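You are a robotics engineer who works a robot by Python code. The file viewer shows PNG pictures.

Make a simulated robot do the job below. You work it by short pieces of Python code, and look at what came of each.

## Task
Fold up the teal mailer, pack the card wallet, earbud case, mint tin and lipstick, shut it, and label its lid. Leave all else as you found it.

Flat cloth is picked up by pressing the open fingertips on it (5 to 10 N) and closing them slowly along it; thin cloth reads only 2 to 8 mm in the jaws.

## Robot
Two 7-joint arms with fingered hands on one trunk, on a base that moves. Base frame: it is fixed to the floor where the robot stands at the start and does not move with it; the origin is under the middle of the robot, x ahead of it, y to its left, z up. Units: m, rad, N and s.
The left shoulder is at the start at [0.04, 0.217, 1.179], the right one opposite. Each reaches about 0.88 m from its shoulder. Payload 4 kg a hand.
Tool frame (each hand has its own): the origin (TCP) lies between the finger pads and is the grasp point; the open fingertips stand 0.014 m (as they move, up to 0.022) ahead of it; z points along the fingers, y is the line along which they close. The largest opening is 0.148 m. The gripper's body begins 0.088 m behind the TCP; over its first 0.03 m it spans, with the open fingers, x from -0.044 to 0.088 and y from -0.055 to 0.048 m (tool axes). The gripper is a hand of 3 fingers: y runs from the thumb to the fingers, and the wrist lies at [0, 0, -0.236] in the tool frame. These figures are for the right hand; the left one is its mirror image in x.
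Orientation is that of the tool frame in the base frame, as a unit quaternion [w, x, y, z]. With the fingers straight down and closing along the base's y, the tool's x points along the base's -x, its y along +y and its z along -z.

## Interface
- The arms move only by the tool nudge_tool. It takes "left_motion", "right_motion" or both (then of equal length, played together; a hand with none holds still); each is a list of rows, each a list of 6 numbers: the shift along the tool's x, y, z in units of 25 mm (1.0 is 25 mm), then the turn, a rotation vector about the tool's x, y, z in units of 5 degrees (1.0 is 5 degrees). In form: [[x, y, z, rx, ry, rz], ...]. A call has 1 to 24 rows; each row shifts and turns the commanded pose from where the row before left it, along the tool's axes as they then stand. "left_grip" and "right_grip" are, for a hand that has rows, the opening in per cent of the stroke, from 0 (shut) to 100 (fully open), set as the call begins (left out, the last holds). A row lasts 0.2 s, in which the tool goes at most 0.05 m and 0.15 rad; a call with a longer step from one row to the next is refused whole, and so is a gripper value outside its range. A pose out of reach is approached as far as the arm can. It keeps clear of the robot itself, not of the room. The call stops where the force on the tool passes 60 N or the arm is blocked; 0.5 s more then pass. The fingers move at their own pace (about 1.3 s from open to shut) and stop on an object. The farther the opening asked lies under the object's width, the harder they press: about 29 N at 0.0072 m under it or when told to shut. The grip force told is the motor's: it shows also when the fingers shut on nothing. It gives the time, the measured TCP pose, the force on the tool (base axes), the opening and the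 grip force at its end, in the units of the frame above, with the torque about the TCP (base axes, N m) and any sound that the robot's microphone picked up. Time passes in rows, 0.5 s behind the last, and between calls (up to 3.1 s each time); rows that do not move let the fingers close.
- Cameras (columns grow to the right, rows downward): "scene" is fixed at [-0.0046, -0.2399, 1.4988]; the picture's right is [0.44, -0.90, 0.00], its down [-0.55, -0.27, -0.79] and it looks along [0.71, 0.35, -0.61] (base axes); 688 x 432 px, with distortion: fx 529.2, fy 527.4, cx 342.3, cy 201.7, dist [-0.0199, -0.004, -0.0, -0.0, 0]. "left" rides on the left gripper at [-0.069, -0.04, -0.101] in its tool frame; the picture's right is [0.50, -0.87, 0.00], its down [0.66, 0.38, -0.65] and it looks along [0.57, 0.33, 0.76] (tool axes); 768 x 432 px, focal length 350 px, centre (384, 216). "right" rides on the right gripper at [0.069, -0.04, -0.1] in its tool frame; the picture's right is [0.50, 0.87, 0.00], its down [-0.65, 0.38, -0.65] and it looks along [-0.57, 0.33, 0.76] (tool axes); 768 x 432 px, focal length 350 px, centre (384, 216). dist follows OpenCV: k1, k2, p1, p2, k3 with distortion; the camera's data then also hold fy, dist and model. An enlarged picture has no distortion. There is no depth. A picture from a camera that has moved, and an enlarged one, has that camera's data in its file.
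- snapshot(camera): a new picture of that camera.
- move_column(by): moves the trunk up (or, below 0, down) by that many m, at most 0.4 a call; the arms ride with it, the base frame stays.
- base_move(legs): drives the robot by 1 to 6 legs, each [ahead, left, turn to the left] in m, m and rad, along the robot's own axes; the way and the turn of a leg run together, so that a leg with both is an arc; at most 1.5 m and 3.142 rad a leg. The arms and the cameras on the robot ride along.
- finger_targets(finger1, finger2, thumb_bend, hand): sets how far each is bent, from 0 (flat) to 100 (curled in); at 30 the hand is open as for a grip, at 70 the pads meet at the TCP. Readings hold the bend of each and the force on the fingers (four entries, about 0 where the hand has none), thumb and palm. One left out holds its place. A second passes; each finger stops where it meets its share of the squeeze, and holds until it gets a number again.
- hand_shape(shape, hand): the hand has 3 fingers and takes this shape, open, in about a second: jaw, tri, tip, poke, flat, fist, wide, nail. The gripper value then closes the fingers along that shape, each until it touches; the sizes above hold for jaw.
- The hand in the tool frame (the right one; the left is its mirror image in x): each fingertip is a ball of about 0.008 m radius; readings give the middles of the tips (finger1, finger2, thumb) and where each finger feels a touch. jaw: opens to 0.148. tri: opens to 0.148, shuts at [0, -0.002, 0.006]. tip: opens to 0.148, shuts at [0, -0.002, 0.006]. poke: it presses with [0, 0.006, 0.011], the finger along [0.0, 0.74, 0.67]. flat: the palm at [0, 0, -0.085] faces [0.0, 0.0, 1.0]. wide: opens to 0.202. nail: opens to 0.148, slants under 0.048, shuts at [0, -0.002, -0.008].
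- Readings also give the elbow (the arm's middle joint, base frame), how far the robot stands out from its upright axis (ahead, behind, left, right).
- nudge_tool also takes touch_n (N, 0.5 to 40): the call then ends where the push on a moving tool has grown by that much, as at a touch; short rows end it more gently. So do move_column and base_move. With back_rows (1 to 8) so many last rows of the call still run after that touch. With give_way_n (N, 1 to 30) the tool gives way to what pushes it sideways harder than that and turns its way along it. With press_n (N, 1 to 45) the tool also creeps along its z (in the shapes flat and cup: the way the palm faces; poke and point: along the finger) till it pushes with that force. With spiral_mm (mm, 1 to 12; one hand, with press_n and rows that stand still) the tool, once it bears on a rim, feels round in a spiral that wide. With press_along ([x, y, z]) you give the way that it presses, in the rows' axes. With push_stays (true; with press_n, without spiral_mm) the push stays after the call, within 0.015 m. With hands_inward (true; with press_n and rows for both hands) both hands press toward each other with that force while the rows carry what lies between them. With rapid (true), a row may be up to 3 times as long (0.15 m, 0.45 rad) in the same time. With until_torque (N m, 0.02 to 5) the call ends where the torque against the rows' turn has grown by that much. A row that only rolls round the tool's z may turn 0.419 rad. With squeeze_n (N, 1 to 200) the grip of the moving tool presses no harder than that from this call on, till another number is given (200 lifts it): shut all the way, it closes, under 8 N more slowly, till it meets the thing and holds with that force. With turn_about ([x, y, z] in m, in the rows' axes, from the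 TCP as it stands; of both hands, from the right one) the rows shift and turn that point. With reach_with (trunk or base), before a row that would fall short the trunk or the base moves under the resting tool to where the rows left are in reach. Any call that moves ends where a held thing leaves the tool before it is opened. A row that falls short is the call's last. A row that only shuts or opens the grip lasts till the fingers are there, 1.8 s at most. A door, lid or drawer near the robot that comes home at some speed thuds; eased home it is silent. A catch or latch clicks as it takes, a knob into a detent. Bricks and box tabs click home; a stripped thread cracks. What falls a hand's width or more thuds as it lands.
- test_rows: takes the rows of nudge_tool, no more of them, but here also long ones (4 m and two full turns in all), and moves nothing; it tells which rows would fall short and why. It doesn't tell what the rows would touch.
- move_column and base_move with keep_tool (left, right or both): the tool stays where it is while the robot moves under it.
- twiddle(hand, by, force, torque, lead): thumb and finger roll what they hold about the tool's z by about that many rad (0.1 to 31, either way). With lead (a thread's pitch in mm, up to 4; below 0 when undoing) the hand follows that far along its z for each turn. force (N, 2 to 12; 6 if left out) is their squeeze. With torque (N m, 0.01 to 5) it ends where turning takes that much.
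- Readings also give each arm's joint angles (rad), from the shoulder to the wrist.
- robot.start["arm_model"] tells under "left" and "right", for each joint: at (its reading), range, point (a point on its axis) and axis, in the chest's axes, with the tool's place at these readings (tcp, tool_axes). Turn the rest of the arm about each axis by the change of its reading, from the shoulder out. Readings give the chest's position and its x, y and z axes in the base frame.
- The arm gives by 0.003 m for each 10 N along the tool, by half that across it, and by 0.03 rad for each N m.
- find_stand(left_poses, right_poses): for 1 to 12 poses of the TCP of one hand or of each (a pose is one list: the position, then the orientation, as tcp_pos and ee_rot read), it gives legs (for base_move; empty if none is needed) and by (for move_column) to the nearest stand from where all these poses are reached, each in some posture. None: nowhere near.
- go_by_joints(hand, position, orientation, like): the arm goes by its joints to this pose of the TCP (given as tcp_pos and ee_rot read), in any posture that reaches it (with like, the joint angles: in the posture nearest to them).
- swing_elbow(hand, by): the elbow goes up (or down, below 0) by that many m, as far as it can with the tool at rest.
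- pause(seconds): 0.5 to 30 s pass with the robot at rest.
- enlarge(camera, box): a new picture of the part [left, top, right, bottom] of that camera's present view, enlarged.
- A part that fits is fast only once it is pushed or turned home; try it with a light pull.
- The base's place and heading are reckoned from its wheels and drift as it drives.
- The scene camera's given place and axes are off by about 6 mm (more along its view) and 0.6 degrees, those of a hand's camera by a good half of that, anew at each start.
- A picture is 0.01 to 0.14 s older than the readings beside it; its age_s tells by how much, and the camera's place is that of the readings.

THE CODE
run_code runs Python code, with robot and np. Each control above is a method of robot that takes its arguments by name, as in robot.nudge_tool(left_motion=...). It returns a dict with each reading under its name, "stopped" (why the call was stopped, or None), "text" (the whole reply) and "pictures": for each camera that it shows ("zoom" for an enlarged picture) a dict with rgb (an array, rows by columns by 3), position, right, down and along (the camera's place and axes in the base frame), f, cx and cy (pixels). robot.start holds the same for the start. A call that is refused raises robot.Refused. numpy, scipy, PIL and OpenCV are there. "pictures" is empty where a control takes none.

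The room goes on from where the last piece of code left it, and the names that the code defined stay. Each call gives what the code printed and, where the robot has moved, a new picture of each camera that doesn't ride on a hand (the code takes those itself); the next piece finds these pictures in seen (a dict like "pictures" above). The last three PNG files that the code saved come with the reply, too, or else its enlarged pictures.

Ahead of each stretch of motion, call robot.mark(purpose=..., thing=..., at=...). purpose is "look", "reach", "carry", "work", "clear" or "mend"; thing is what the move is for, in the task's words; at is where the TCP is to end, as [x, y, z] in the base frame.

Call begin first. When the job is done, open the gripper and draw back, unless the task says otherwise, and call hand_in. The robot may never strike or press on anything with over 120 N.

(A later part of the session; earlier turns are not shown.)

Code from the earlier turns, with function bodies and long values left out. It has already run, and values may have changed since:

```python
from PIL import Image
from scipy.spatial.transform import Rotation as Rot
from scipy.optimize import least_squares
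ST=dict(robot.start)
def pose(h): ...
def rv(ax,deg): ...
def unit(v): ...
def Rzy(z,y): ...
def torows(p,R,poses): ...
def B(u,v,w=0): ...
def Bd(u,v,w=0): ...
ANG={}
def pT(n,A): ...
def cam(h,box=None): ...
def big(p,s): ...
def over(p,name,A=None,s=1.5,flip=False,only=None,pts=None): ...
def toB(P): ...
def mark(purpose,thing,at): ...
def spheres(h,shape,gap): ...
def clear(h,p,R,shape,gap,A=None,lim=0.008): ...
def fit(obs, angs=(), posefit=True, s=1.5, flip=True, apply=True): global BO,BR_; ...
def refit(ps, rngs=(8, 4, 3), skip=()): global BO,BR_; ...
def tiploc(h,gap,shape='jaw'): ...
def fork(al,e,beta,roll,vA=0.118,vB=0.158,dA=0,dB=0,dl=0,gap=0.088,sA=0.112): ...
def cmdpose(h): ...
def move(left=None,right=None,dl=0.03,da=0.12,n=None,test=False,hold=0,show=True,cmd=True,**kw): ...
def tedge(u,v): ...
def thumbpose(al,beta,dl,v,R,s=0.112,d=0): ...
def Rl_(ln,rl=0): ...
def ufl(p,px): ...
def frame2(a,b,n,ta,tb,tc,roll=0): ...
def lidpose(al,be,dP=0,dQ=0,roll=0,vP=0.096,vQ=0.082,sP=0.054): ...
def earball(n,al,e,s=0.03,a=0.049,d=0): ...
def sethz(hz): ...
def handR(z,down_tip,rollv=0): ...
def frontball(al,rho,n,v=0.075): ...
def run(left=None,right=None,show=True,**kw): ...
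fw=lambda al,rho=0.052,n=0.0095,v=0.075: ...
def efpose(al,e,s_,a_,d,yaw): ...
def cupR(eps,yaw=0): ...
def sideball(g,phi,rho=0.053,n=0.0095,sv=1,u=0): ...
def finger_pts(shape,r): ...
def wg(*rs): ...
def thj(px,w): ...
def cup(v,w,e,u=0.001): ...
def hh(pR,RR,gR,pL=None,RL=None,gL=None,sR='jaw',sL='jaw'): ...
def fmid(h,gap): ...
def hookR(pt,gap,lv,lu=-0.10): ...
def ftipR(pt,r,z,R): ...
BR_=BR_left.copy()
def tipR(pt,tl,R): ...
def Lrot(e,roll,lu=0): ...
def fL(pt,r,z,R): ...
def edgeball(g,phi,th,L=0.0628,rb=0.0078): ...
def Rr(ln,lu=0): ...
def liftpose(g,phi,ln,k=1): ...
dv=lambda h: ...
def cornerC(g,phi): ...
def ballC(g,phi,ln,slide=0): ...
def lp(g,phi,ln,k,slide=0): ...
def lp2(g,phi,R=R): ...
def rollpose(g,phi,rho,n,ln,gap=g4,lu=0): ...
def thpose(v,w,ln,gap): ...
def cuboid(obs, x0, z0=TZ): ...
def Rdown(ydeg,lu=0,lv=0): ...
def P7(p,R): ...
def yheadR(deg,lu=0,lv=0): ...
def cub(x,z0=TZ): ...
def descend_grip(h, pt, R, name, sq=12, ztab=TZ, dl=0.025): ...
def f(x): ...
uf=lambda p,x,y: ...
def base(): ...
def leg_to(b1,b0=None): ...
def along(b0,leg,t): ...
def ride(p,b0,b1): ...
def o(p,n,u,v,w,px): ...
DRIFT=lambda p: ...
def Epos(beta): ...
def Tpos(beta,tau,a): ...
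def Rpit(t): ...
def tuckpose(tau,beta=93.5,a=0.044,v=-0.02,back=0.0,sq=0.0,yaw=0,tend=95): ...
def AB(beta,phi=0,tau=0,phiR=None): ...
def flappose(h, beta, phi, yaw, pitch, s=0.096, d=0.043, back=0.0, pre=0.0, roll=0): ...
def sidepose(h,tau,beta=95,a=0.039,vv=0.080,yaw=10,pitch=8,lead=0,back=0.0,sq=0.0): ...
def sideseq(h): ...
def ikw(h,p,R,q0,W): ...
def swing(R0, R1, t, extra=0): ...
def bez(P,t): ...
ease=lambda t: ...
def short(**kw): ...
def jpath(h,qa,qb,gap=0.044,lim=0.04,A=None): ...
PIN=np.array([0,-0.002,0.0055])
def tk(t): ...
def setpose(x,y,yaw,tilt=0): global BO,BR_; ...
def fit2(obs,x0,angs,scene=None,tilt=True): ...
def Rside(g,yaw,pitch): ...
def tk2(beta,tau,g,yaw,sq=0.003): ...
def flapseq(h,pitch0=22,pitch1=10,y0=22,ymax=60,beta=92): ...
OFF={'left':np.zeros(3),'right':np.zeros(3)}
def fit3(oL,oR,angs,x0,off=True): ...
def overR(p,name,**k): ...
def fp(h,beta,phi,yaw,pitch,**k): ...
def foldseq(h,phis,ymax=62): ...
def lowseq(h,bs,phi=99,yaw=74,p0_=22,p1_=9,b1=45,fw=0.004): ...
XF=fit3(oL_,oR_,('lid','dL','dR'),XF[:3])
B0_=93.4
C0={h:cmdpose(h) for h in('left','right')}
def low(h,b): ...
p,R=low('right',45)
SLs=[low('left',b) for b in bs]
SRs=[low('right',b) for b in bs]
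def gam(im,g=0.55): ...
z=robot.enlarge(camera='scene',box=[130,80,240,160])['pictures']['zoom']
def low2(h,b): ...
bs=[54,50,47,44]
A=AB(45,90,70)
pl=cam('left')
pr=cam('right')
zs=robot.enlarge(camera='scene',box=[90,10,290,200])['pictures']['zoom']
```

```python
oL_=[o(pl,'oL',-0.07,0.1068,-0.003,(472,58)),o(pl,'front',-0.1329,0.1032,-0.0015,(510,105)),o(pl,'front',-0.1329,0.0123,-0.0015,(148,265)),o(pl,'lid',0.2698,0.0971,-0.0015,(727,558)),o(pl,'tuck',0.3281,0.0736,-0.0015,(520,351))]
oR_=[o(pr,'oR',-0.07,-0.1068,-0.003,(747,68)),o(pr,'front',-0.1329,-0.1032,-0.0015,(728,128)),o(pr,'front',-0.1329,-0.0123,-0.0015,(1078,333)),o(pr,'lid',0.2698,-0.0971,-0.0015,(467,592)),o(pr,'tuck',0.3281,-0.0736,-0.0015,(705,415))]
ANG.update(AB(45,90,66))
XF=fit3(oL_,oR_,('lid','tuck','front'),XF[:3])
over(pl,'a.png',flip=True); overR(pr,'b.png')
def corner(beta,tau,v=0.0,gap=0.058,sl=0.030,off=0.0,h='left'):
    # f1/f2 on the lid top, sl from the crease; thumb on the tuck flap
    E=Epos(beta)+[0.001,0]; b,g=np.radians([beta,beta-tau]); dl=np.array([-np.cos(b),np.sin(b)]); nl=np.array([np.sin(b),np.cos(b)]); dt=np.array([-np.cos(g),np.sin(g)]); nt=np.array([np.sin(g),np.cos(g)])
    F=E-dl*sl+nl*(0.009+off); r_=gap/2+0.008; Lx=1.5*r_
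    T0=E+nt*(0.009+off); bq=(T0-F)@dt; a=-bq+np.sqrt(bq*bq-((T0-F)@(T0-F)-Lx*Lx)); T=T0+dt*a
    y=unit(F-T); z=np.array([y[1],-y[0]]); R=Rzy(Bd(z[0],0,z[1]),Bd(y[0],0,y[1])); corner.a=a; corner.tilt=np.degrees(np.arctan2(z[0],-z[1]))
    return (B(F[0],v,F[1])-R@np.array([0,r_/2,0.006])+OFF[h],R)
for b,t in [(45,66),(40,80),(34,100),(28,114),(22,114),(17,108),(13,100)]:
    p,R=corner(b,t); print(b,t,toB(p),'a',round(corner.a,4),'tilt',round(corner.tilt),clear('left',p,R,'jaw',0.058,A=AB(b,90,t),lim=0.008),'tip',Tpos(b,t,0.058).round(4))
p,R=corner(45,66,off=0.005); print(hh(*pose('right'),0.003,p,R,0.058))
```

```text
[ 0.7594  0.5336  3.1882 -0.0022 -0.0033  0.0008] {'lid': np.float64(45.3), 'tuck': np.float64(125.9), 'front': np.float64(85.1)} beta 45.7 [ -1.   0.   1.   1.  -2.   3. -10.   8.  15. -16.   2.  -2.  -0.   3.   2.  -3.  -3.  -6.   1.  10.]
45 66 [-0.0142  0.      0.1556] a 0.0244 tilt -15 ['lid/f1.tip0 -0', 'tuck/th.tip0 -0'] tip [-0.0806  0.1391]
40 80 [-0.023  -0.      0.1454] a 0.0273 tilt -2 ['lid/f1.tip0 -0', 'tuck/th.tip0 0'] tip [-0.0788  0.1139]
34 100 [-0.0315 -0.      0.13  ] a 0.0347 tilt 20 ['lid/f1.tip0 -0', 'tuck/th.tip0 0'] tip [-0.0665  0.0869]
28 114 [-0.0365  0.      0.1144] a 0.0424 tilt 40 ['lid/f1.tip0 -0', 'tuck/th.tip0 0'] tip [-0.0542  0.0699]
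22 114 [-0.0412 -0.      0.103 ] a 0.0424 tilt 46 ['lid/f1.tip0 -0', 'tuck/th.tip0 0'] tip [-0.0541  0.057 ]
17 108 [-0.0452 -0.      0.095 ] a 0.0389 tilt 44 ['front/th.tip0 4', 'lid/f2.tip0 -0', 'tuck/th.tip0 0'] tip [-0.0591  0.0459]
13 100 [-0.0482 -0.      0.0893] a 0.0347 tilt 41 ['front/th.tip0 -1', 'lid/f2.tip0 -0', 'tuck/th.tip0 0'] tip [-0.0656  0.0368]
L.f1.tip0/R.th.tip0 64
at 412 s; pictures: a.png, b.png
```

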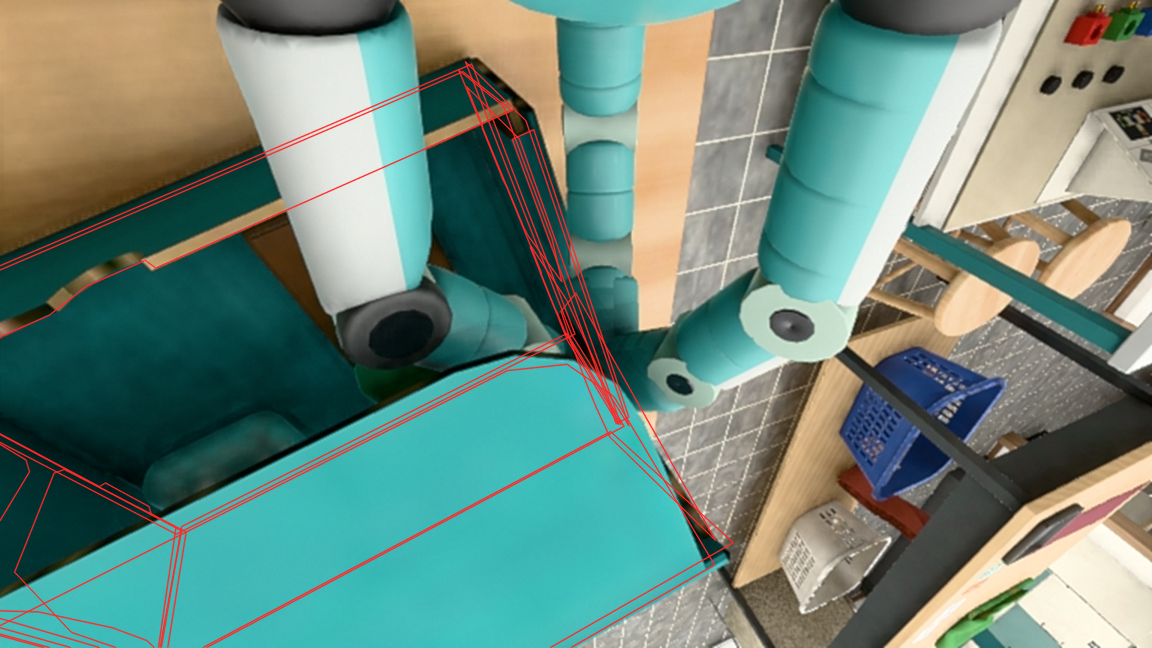

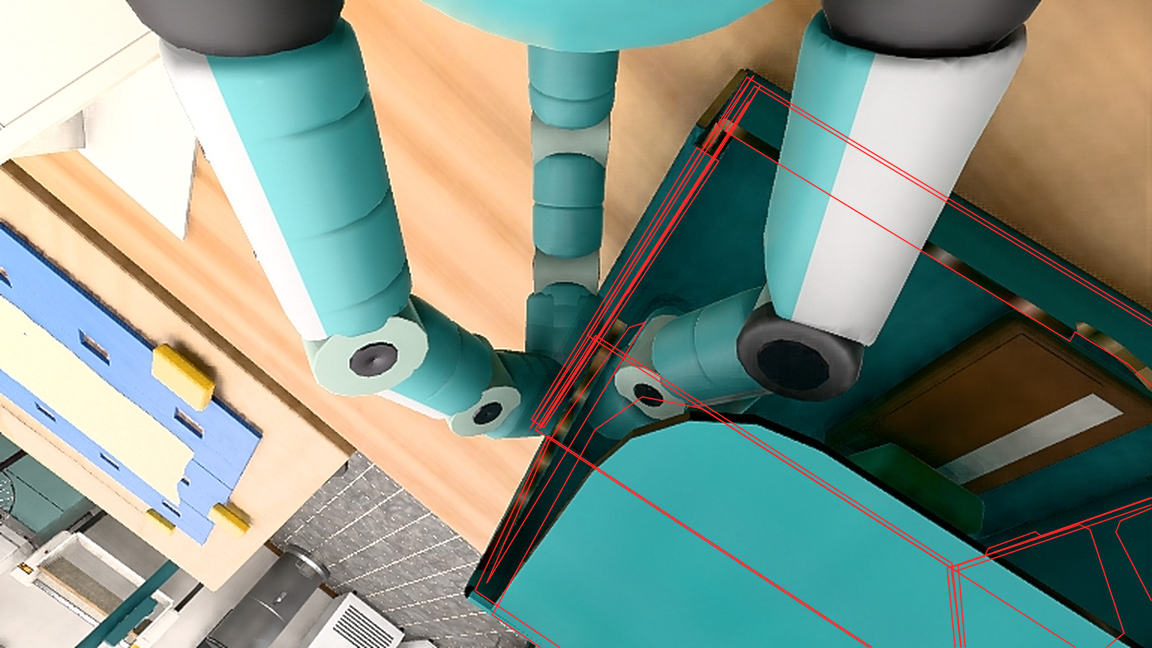

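```python
ANG['tuck']=66; BT_=45.7
def Rh(h,yaw,pitch,roll=0):
    m=1 if h=='left' else -1; y_,p_=np.radians([yaw,pitch]); z=Bd(np.sin(y_)*np.cos(p_),-m*np.cos(y_)*np.cos(p_),-np.sin(p_))
    return Rzy(z,Bd(np.cos(y_),m*np.sin(y_),0))@rv([0,0,1],roll)
def onface(h,R,panel,x,v,A,off=0.0,gap=-0.002):
    # shut fingertips on the outer face of a panel, their middle over flat coordinate x
    Rf,tf=pT(panel,{**ANG,**A}); n=-Rf[:,2]; P=Rf@np.array([x,v,-0.003])+tf
    nm,C,r=spheres(h,'jaw',gap); k=np.array(['.tip' in a or '.mid' in a for a in nm]); X=(C[k]-[0,0,0.006])@R.T
    d=X@n-r[k]+0.0007; i=np.argmin(d); onface.who=np.array(nm)[k][i]
    return (P+n*(off-d[i])-R@np.array([0,0,0.006])+OFF[h],R)
RY=Rh('left',12,62); RX=Rh('right',62,30)
Ypose=lambda b,off=0,s=0.066: onface('left',RY,'lid',0.1349+s,0.004,AB(b),off)
Xpose=lambda b,t,a,off=0: onface('right',RX,'tuck',0.2698+a,0.0,AB(b,90,t),off)
for b,t,a in [(45.7,66,0.044),(41,82,0.042),(36,98,0.039),(30,112,0.036),(24,112,0.034),(19,110,0.026),(16,106,0.02)]:
    y=Ypose(b); wy=onface.who; x=Xpose(b,t,a); print(b,t,toB(y[0]),wy,toB(x[0]),onface.who,[c for c in clear('right',x[0]-OFF['right'],RX,'jaw',0,A=AB(b,90,t),lim=0.008) if not c.startswith('tuck')],hh(*x,0,*y,0))
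q0,Q0=cmdpose('left'); zL=Q0[:,2]; a1=q0-zL*0.034+Bd(0,-0.004,0.001)
yp=Ypose(BT_,0.012)
S1=[(q0,Q0),(q0-zL*0.012+Bd(0,-0.002,0.001),Q0),(a1,Q0)]
n=13; S2=[(bez([a1,a1+Bd(-0.012,0.07,0.0),B(-0.03,0.19,0.19),B(0.05,0.03,0.19),yp[0]],t),swing(Q0,RY,t)) for t in np.arange(1,n+1)/n]; print(swing.ro,swing.an)
for p,R in S1+S2: print(toB(p),clear('left',p,R,'jaw',0.016,lim=0.008),hh(*pose('right'),0.003,p,R,0.016))
print(short(left_motion=torows(q0,Q0,S1+S2+[Ypose(b) for b in(BT_,30,15,0)])))
```

```text
45.7 66 [0.0335 0.0068 0.1268] th.tip0 [-0.077  -0.0057  0.1623] f2.tip0 [] L.th.prox0/R.f1.tip0 41
41 82 [0.0287 0.0068 0.1233] th.tip0 [-0.0784 -0.0057  0.1384] f2.tip0 [] L.th.prox0/R.f1.tip0 41
36 98 [0.0239 0.0068 0.1191] th.tip0 [-0.0735 -0.0057  0.1179] f2.tip0 [] L.th.prox0/R.f1.tip 40
30 112 [0.0186 0.0068 0.1135] th.tip0 [-0.0711 -0.0057  0.1017] f1.tip0 [] L.th.prox0/R.f1.tip 40
24 112 [0.0141 0.0068 0.1073] th.tip0 [-0.0744 -0.0057  0.0895] f1.tip0 [] L.th.prox0/R.f1.mid0 42
19 110 [0.0108 0.0068 0.1018] th.tip0 [-0.0774 -0.0057  0.0859] f1.tip0 ['front/f2.tip 6', 'lid/f1.tip 5'] L.th.mid/R.f1.tip 41
16 106 [0.0092 0.0068 0.0985] f2.tip0 [-0.0799 -0.0057  0.0854] f1.tip0 ['front/f2.tip 6', 'lid/f1.tip 3'] L.th.prox0/R.f1.tip 40
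52.87720098595604 70.88773245492031
[-0.0261  0.094   0.1014] ['efL/f2.mid 4', 'dL/f2.tip0 -7', 'oL/f2.mid 0', 'sL/f2.mid 0', 'iL/f2.mid 5'] L.th.prox0/R.th.prox0 112
[-0.0377  0.0945  0.1043] ['front/f2.mid 8', 'efL/f2.mid 7', 'dL/f2.tip0 -6', 'oL/f2.mid 2', 'sL/f2.mid 2', 'iL/f2.mid 7'] L.th.prox0/R.th.prox0 113
[-0.0589  0.0971  0.1077] ['dL/f1.tip0 5'] L.th.prox0/R.th.prox0 119
[-0.0608  0.1167  0.1103] ['dL/th.tip0 8'] L.th.prox0/R.th.prox0 141
[-0.0591  0.1317  0.1171] [] L.th.prox0/R.th.prox0 158
[-0.0541  0.1413  0.1265] [] L.th.prox0/R.th.prox0 171
[-0.0463  0.1447  0.137 ] [] L.th.prox0/R.th.prox0 178
[-0.036   0.142   0.1475] [] L.th.prox0/R.th.prox0 180
[-0.024   0.1334  0.1569] [] L.th.prox0/R.th.prox0 178
[-0.0109  0.1194  0.1642] ['lid/th.tip -1', 'tuck/th.tip 4', 'dL/th.tip0 -1'] L.th.mid/R.th.prox0 172
[0.0027 0.1011 0.1688] ['lid/th.tip 1', 'tuck/th.tip 2', 'dL/th.tip 6'] L.th.mid/R.th.prox0 162
[0.0157 0.0799 0.17  ] [] L.th.mid/R.th.prox0 151
[0.0272 0.0575 0.1674] [] L.th.mid/R.th.prox0 138
[0.0363 0.0361 0.1608] [] L.th.tip0/R.th.tip 122
[0.0416 0.0182 0.15  ] [] L.th.tip0/R.th.tip0 105
[0.0421 0.0068 0.1351] ['lid/th.tip0 5'] L.th.tip0/R.th.tip0 93
left hand would fall short: row 6, 7 (row 6: joint 4 at its end (1 is at the shoulder); short by 0.004 m and 0.035 rad; another po
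at 412 s; pictures: scene
```

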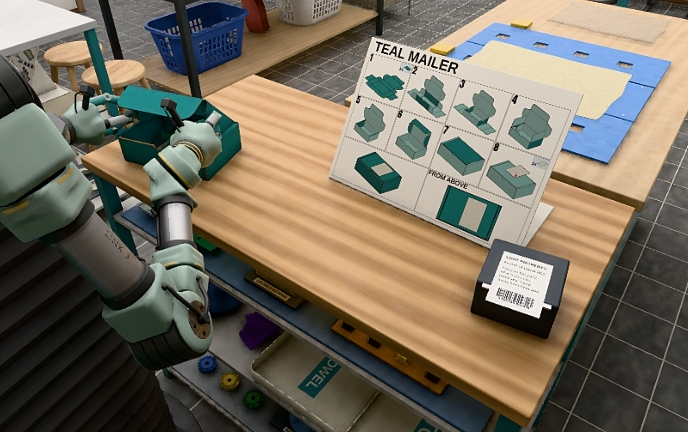

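```python
a1=q0-zL*0.030+Bd(0,0.0,0.002)
S1=[(q0+[0,0,0.002],Q0),(q0-zL*0.012+Bd(0,0,0.003),Q0),(a1,Q0)]
n=14; S2=[]
for t in np.arange(1,n+1)/n:
    R=Rh('left',72+(12-72)*np.clip(t*1.5-0.08,0,1),10+52*np.clip((t-0.15)/0.8,0,1)**1.3)
    S2.append((bez([a1,a1+Bd(-0.005,0.07,0.0),B(0.03,0.20,0.13),B(0.065,0.10,0.175),B(0.06,0.01,0.165),yp[0]],t),R))
print(np.degrees(Rot.from_matrix(Q0.T@Rh('left',72,10)).as_rotvec()))
for p,R in S1+S2: print(toB(p),clear('left',p,R,'jaw',0.014,lim=0.008))
rows=np.array(torows(q0,Q0,S1+S2)); print((np.linalg.norm(rows[:,3:],axis=1)*np.radians(5)).round(3),(np.linalg.norm(rows[:,:3],axis=1)*0.025).max())
print(short(left_motion=torows(q0,Q0,S1+S2+[Ypose(b) for b in(BT_,30,15,0)])))
```

```text
[5.6876 1.3986 8.2692]
[-0.0261  0.094   0.1034] ['efL/f2.mid 6', 'dL/f2.tip0 -8', 'oL/f2.mid 1', 'sL/f2.mid 2', 'iL/f2.mid 6']
[-0.0377  0.0965  0.1063] ['dL/f2.tip0 -5', 'oL/f2.mid 5', 'sL/f2.mid 5']
[-0.0551  0.1002  0.1081] ['dL/f1.tip0 4']
[-0.0525  0.1229  0.1092] ['dL/th.tip0 4']
[-0.0433  0.1399  0.1124] []
[-0.0299  0.1502  0.1175] []
[-0.0144  0.1536  0.124 ] []
[0.0014 0.1501 0.1312] []
[0.0163 0.1403 0.1387] []
[0.0293 0.1253 0.1456] []
[0.0397 0.1062 0.1513] []
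[0.0471 0.0848 0.1552] []
[0.0515 0.0628 0.1568] []
[0.0529 0.042  0.1557] []
[0.0515 0.0244 0.1516] []
[0.0477 0.0121 0.1447] []
[0.0421 0.0068 0.1351] ['lid/th.tip0 6']
[0.    0.    0.    0.198 0.112 0.117 0.125 0.13  0.134 0.138 0.141 0.143 0.146 0.097 0.1   0.103 0.031] 0.02301540818540096
ok
at 412 s; pictures: scene
```

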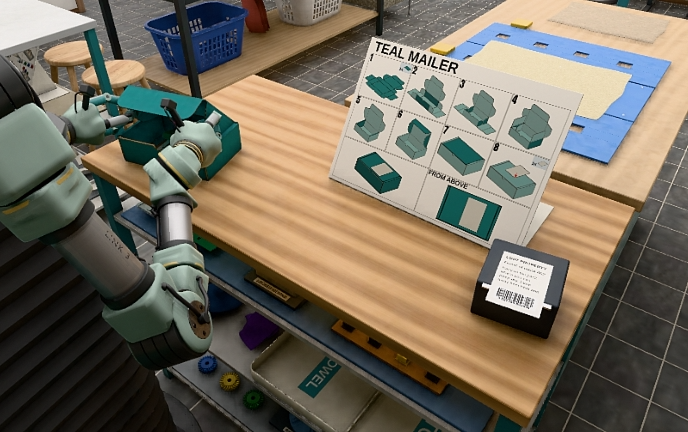

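```python
s_=least_squares(lambda x:Rot.from_matrix(Q0.T@Rh('left',*x)).as_rotvec(),[72,10,0]).x; print(s_)
a1=q0-zL*0.034+Bd(0,0.0,0.002)
S1=[(q0+[0,0,0.002],Q0),(q0+[0,0,0.003],Q0),(q0-zL*0.014+Bd(0,0,0.003),Q0),(a1,Q0)]
n=15; S2=[]
for t in np.arange(1,n+1)/n:
    R=Rh('left',s_[0]+(12-s_[0])*np.clip(t*1.45-0.03,0,1),s_[1]+(62-s_[1])*np.clip((t-0.15)/0.8,0,1)**1.3,s_[2]*max(0,1-2*t))
    S2.append((bez([a1,a1+Bd(-0.005,0.075,0.0),B(0.03,0.20,0.13),B(0.065,0.10,0.175),B(0.06,0.01,0.165),yp[0]],t),R))
rows=np.array(torows(q0,Q0,S1+S2)); print((np.linalg.norm(rows[:,3:],axis=1)*np.radians(5)).max(),[clear('left',p,R,'jaw',0.014,lim=0.008) for p,R in S2])
t_=short(left_motion=torows(q0,Q0,S1+S2)); print(t_); assert t_=='ok'
mark('clear','teal mailer',S2[3][0])
r=run(left=S1+S2[:4],left_grip=8)
zs=robot.enlarge(camera='scene',box=[90,40,290,200])['pictures']['zoom']; over(zs,'c.png'); pr=cam('right'); overR(pr,'b.png'); pl=cam('left'); over(pl,'a.png',flip=True)
```

```text
[77.84    8.967  -7.3134]
0.1405718336190822 [['dL/th.tip0 7'], [], [], [], [], [], [], [], [], [], [], [], [], [], ['lid/th.tip0 6']]
ok
t 414.4 stopped: None
  left [0.7289 0.6874 0.9773] F [-0.9, -0.1, 0.4] T [0.04, 0.0, -0.01] gap 0.0159 gf 0.1 ff [0.1, 0.0, 0.0, 0.0, 0.0, 0.1]
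  right [0.7414 0.4276 0.9595] F [1.1, -1.1, 2.7] T [0.0, -0.09, -0.06] gap 0.0024 gf 7.1 ff [0.1, 0.0, 0.1, 0.0, 7.5, 0.1]
  | left joints allow a turn about the tool's z of: [6.283, -1.571]
at 414 s; pictures: scene, c.png, b.png, a.png
```

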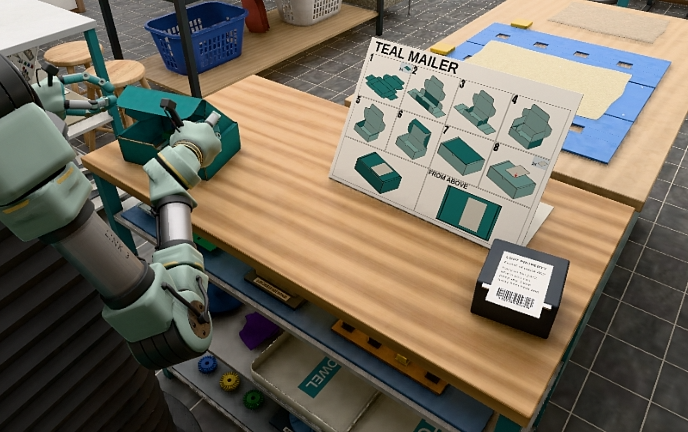

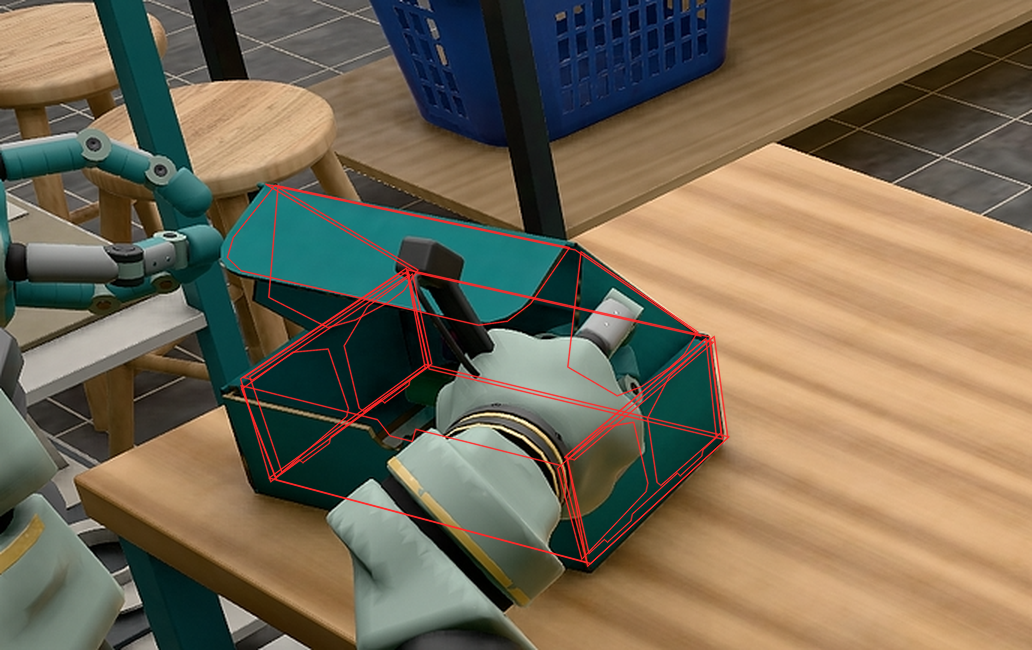

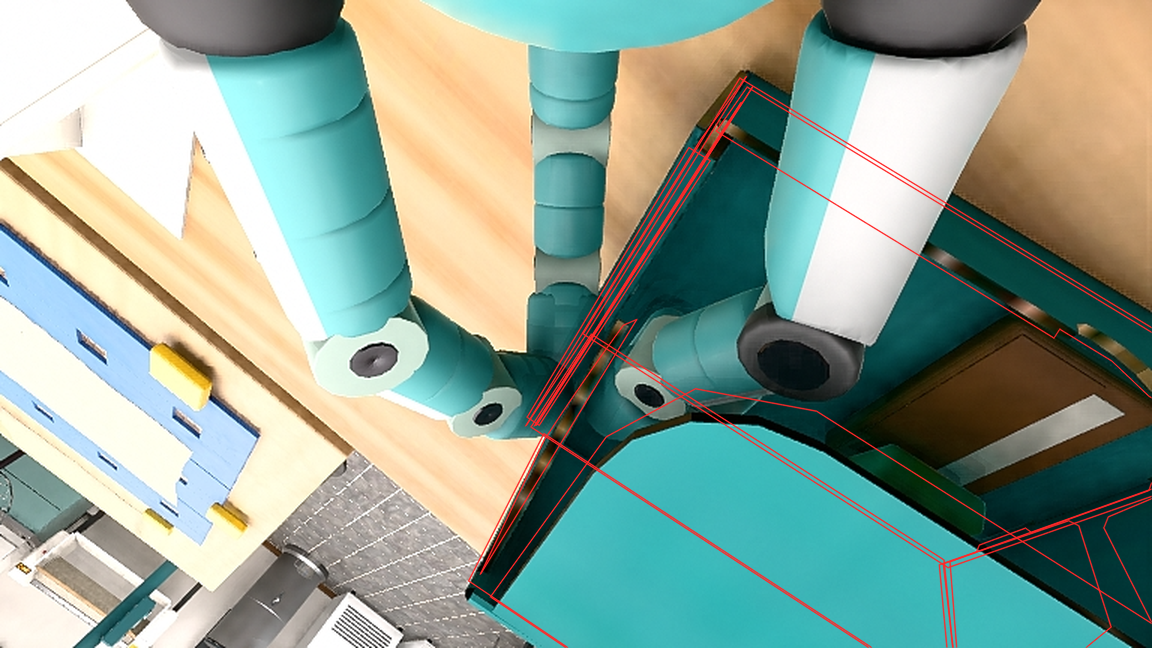

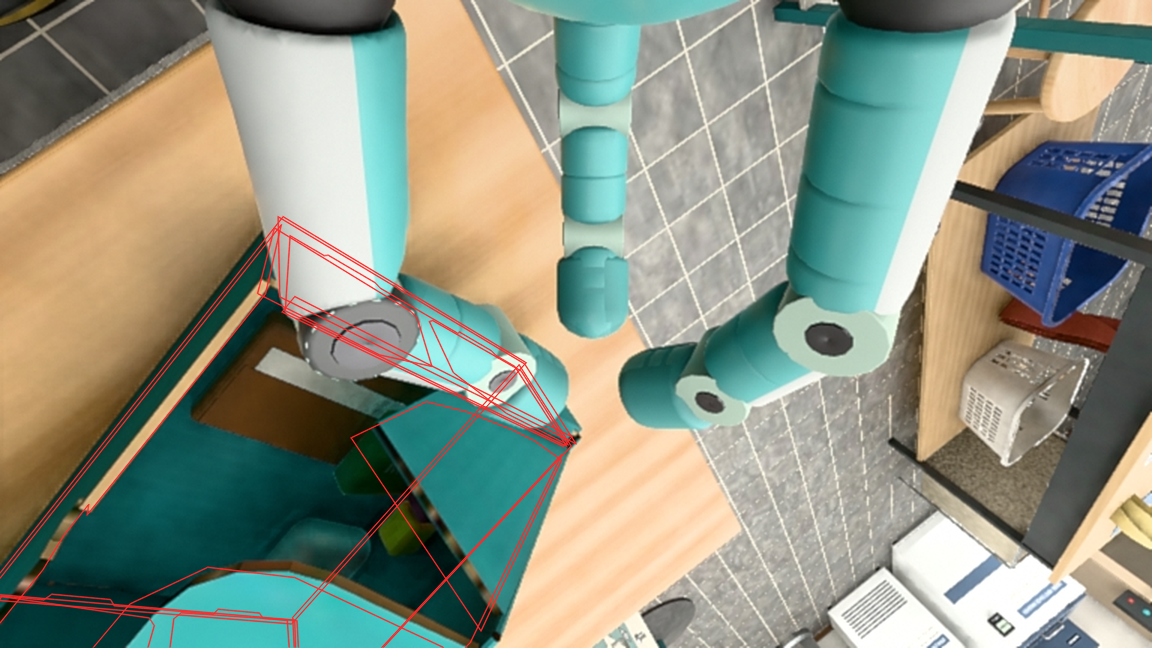

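```python
mark('work','teal mailer',Ypose(BT_)[0])
r=run(left=S2[4:],left_grip=0,squeeze_n=12,show=False); print(r['stopped'],ST['left_contact_force'],ST['left_joint angles'])
assert not r['stopped']
r=move(left=[Ypose(BT_,-0.002)],dl=0.004,touch_n=2.0)
n_=pT('lid',ANG)[0][:,2]*-1; print('off',(pose('left')[0]-Ypose(BT_)[0])@n_,r.get('left_touch'))
zs=robot.enlarge(camera='scene',box=[90,40,290,200])['pictures']['zoom']; over(zs,'c.png'); pl=cam('left'); over(pl,'a.png',flip=True)
```

```text
None [-0.3, -0.3, -0.4] [1.52, 0.559, -1.689, 1.648, 1.881, -1.105, 1.724]
t 418.7 stopped: stopped in row 4 (left hand): the force on the tool changed by as much as was asked; the commanded pose now lies on the row's line, as far along as the tool got
  left [0.7937 0.5407 0.9822] F [0.0, -0.5, 0.3] T [-0.01, -0.01, -0.01] gap 0.0001 gf 12.2 ff [0.0, 0.0, 0.0, 0.0, 0.0, 0.0]
  right [0.741  0.4278 0.9593] F [-0.6, 1.1, 1.2] T [-0.03, 0.0, -0.05] gap 0.0028 gf 7.2 ff [0.0, 0.0, 0.0, 0.0, 8.1, 0.1]
  | left joints allow a turn about the tool's z of: [4.887, -1.92]
  | stopped in row 4 (left hand): the force on the tool changed by as much as was asked; the commanded pose now lies on the row's line, as far along as the tool got
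off 0.0014896827853600613 None
at 419 s; pictures: scene, c.png, a.png
```

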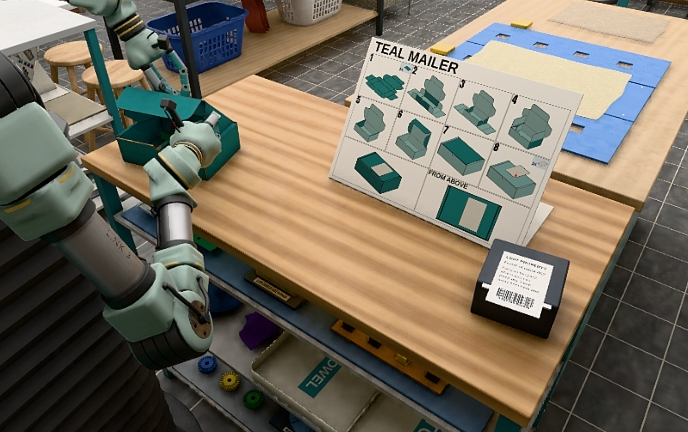

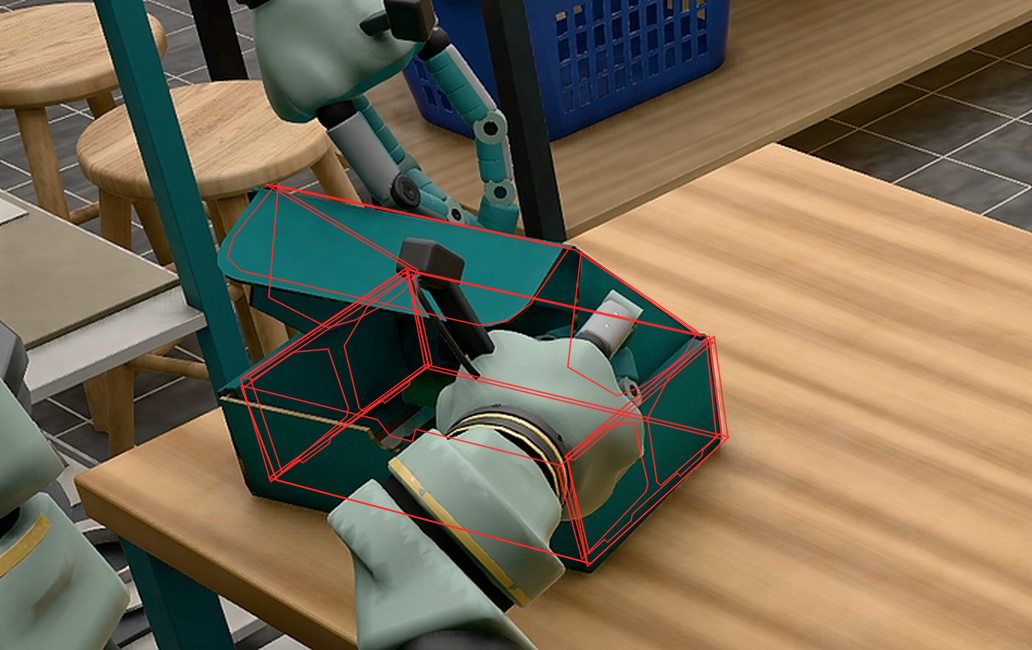

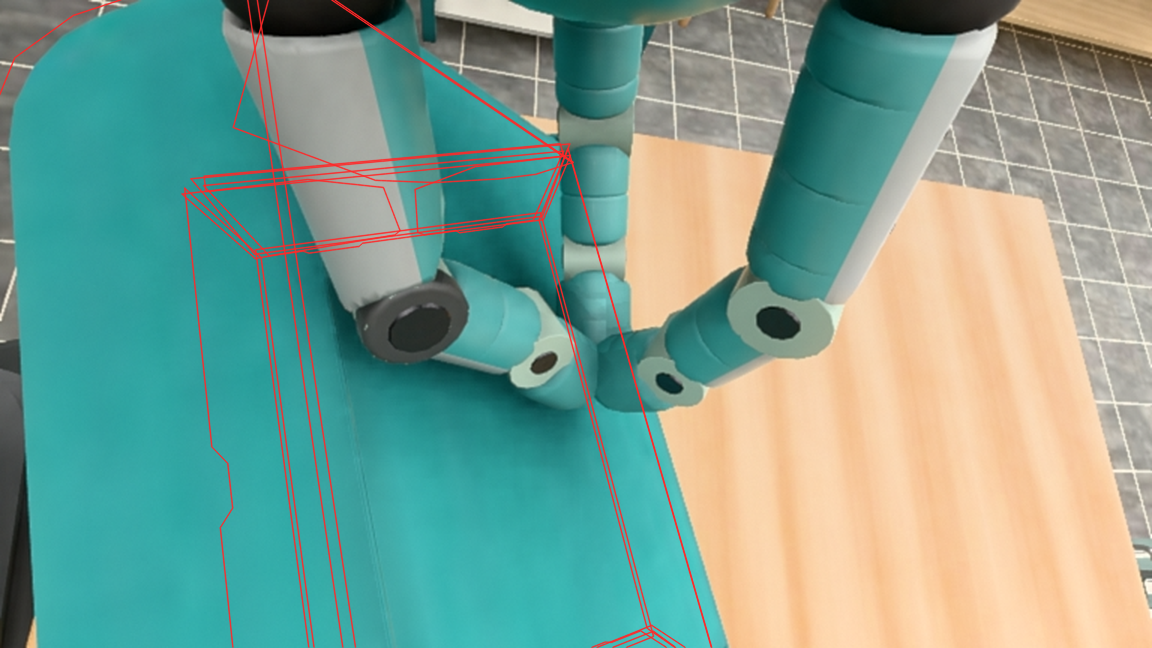

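```python
p0,R0=cmdpose('right'); zR=R0[:,2]
s_=least_squares(lambda x:Rot.from_matrix(R0.T@Rh('right',*x)).as_rotvec(),[72,10,0]).x; print(s_)
a1=p0-zR*0.034+Bd(0,0,0.002); xp=Xpose(46,66,0.044,0.012)
S1=[(p0+[0,0,0.002],R0),(p0+[0,0,0.003],R0),(p0-zR*0.014+Bd(0,0,0.003),R0),(a1,R0)]
n=9; S2=[]
for t in np.arange(1,n+1)/n:
    R=Rh('right',s_[0]+(62-s_[0])*t,s_[1]+(30-s_[1])*t,s_[2]*(1-t))
    S2.append((bez([a1,a1+Bd(-0.05,-0.012,0.0),B(-0.125,-0.09,0.19),B(-0.095,-0.02,0.195),xp[0]],t),R))
for p,R in S1+S2: print(toB(p),clear('right',p-OFF['right'],R,'jaw',0.014,lim=0.008),hh(p,R,0.014,gL=0.0))
KX=[(46,66,0.044),(41,82,0.042),(36,98,0.039),(30,112,0.036),(24,112,0.034),(19,110,0.026)]
print(short(right_motion=torows(p0,R0,S1+S2+[Xpose(*k) for k in KX])))
```

```text
[71.1059 10.0825  6.0335]
[-0.0241 -0.1038  0.1055] ['dR/f2.tip0 -1'] L.th.tip0/R.th.tip0 86
[-0.0241 -0.1038  0.1065] ['dR/f2.tip0 -1'] L.th.tip0/R.th.tip0 86
[-0.0371 -0.1082  0.1089] ['dR/th.tip0 -1'] L.th.tip/R.th.tip0 96
[-0.0557 -0.1146  0.1114] ['dR/th.tip0 2'] L.th.tip/R.th.tip0 111
[-0.0756 -0.1164  0.1165] [] L.th.mid/R.th.tip0 122
[-0.0905 -0.1117  0.1285] [] L.th.prox0/R.th.tip0 123
[-0.1002 -0.1014  0.1437] [] L.th.prox0/R.th.tip0 118
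[-0.105  -0.0866  0.1589] [] L.th.prox0/R.th.tip0 110
[-0.1052 -0.0687  0.1716] [] L.th.prox0/R.th.tip0 99
[-0.1016 -0.0496  0.1801] [] L.cam/R.f1.tip0 86
[-0.0954 -0.0312  0.1835] [] L.th.prox0/R.f1.tip0 72
[-0.0878 -0.0157  0.1814] [] L.th.prox0/R.f1.tip0 57
[-0.0806 -0.0057  0.1743] ['tuck/f2.tip0 7'] L.th.prox0/R.f1.tip0 44
right hand would fall short: row 8, 9, 10 (row 8: joint 4 at its end (1 is at the shoulder); short by 0.007 m and 0.017 rad; anoth
at 419 s; pictures: scene
```

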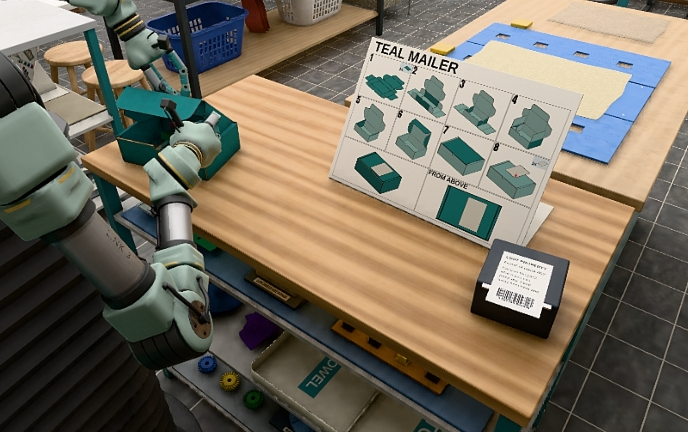

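```python
RX=Rh('right',55,28); xp=Xpose(46,66,0.044,0.012)
n=10; S2=[]
for t in np.arange(1,n+1)/n:
    R=Rh('right',s_[0]+(55-s_[0])*min(1,2.5*t)-8*np.sin(np.pi*t),s_[1]+(28-s_[1])*t,s_[2]*(1-t))
    S2.append((bez([a1,a1+Bd(-0.02,-0.04,0.005),B(-0.085,-0.14,0.20),B(-0.085,-0.03,0.195),xp[0]],t),R))
for p,R in S2: print(toB(p),clear('right',p-OFF['right'],R,'jaw',0.014,lim=0.008),hh(p,R,0.014,gL=0.0))
rows=np.array(torows(p0,R0,S1+S2)); print((np.linalg.norm(rows[:,3:],axis=1)*np.radians(5)).max())
print(short(right_motion=torows(p0,R0,S1+S2+[Xpose(*k) for k in KX])))
for k in KX: x=Xpose(*k); print(k,toB(x[0]),onface.who,[c for c in clear('right',x[0]-OFF['right'],RX,'jaw',0,A=AB(k[0],90,k[1]),lim=0.008) if not c.startswith('tuck')])
```

```text
[-0.0631 -0.1272  0.1175] [] L.th.mid/R.th.tip0 125
[-0.0692 -0.1325  0.1293] [] L.th.mid/R.th.tip0 131
[-0.0741 -0.1305  0.1438] [] L.th.prox0/R.th.tip0 130
[-0.0779 -0.1214  0.1582] [] L.cam/R.f1.tip0 121
[-0.0806 -0.1062  0.1707] [] L.cam/R.f1.tip0 105
[-0.0822 -0.0862  0.1799] [] L.cam/R.f1.tip0 88
[-0.083  -0.0635  0.1848] [] L.cam/R.f1.tip 73
[-0.0829 -0.0405  0.1852] [] L.cam/R.f1.tip 63
[-0.082  -0.0202  0.1815] [] L.th.prox0/R.f1.tip0 54
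[-0.0805 -0.0063  0.1745] ['tuck/f2.tip0 6'] L.th.prox0/R.f1.tip0 44
0.12002982498034236
ok
(46, 66, 0.044) [-0.0764 -0.0063  0.1632] f2.tip0 []
(41, 82, 0.042) [-0.0785 -0.0063  0.1387] f2.tip0 []
(36, 98, 0.039) [-0.0739 -0.0063  0.1181] f2.tip0 []
(30, 112, 0.036) [-0.0709 -0.0063  0.1016] f1.tip0 []
(24, 112, 0.034) [-0.0742 -0.0063  0.0893] f1.tip0 ['lid/f1.mid0 7']
(19, 110, 0.026) [-0.0772 -0.0063  0.0857] f1.tip0 ['front/f2.tip 5', 'lid/f1.tip 4']
at 419 s; pictures: scene
```

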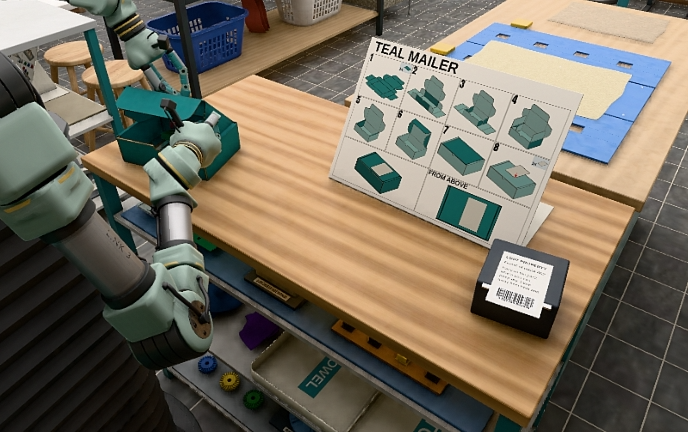

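```python
mark('clear','teal mailer',S2[1][0])
r=run(right=S1+S2[:2],right_grip=11); assert not r['stopped']
zs=robot.enlarge(camera='scene',box=[90,40,290,200])['pictures']['zoom']; over(zs,'c.png'); pr=cam('right'); overR(pr,'b.png'); print(r.get('left_touch'))
```

```text
t 421.0 stopped: None
  left [0.7925 0.5408 0.9822] F [0.9, 0.1, -0.1] T [0.0, 0.04, 0.03] gap 0.0001 gf 12.4 ff [0.0, 0.1, 0.0, 0.1, 1.0, 0.0]
  right [0.6958 0.3961 0.9834] F [0.5, -1.0, 0.5] T [-0.02, -0.01, -0.01] gap 0.0167 gf 0.1 ff [0.1, 0.1, 0.0, 0.1, 0.0, 0.0]
  | right joints allow a turn about the tool's z of: [1.571, -6.283]
[None, None, [0.004, -0.0473, -0.0335]]
at 421 s; pictures: scene, c.png, b.png
```

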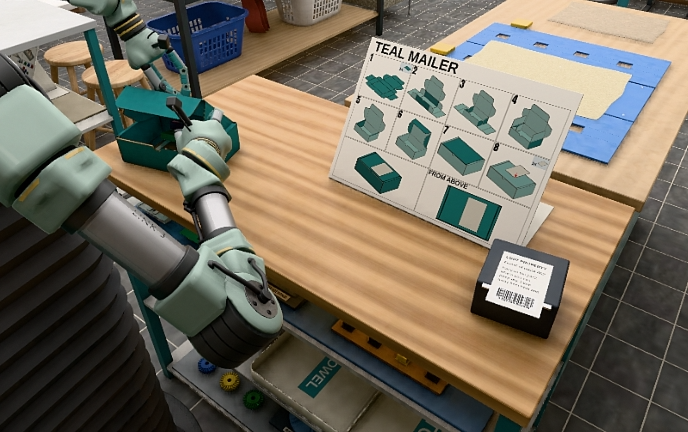

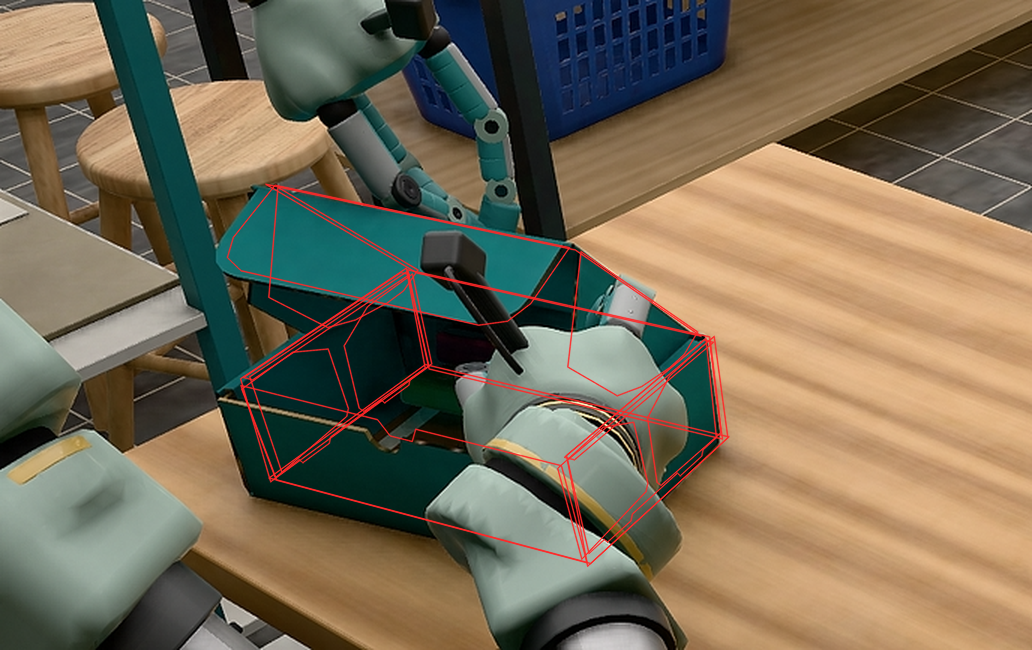

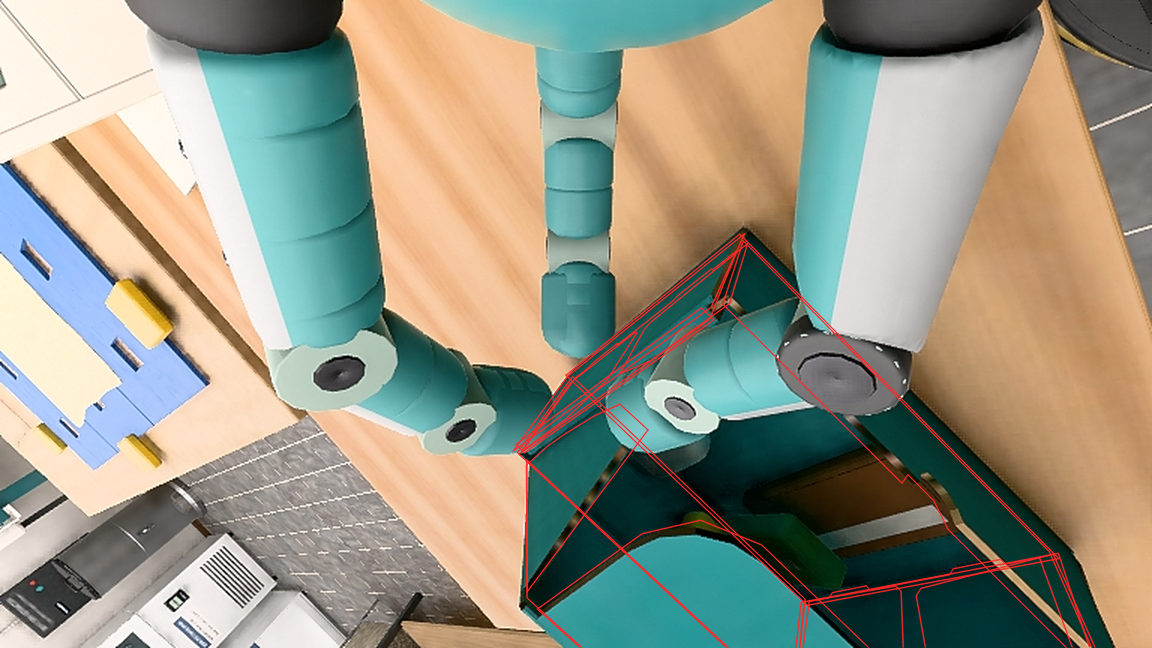

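```python
pr_a=pr
mark('work','teal mailer',Xpose(24,112,0.034)[0])
r=run(right=S2[2:],right_grip=0,squeeze_n=12); assert not r['stopped']
zs=robot.enlarge(camera='scene',box=[90,40,290,200])['pictures']['zoom']; over(zs,'c.png'); pr=cam('right'); overR(pr,'b.png'); pl=cam('left'); over(pl,'a.png',flip=True); print(r.get('left_touch'))
```

```text
t 423.2 stopped: None
  left [0.7921 0.5421 0.9839] F [1.6, -0.2, 0.0] T [-0.05, 0.05, -0.02] gap 0.0001 gf 11.5 ff [0.0, 0.0, 0.0, 0.0, 1.0, 0.1]
  right [0.6783 0.5237 1.0296] F [-0.6, -0.9, -0.2] T [0.06, -0.01, -0.01] gap 0.0 gf 12.1 ff [0.0, 0.0, 0.0, 0.0, 0.1, 0.1]
  | right joints allow a turn about the tool's z of: [0.873, -6.283]
[None, None, [0.0036, -0.0472, -0.034]]
at 423 s; pictures: scene, c.png, b.png, a.png
```

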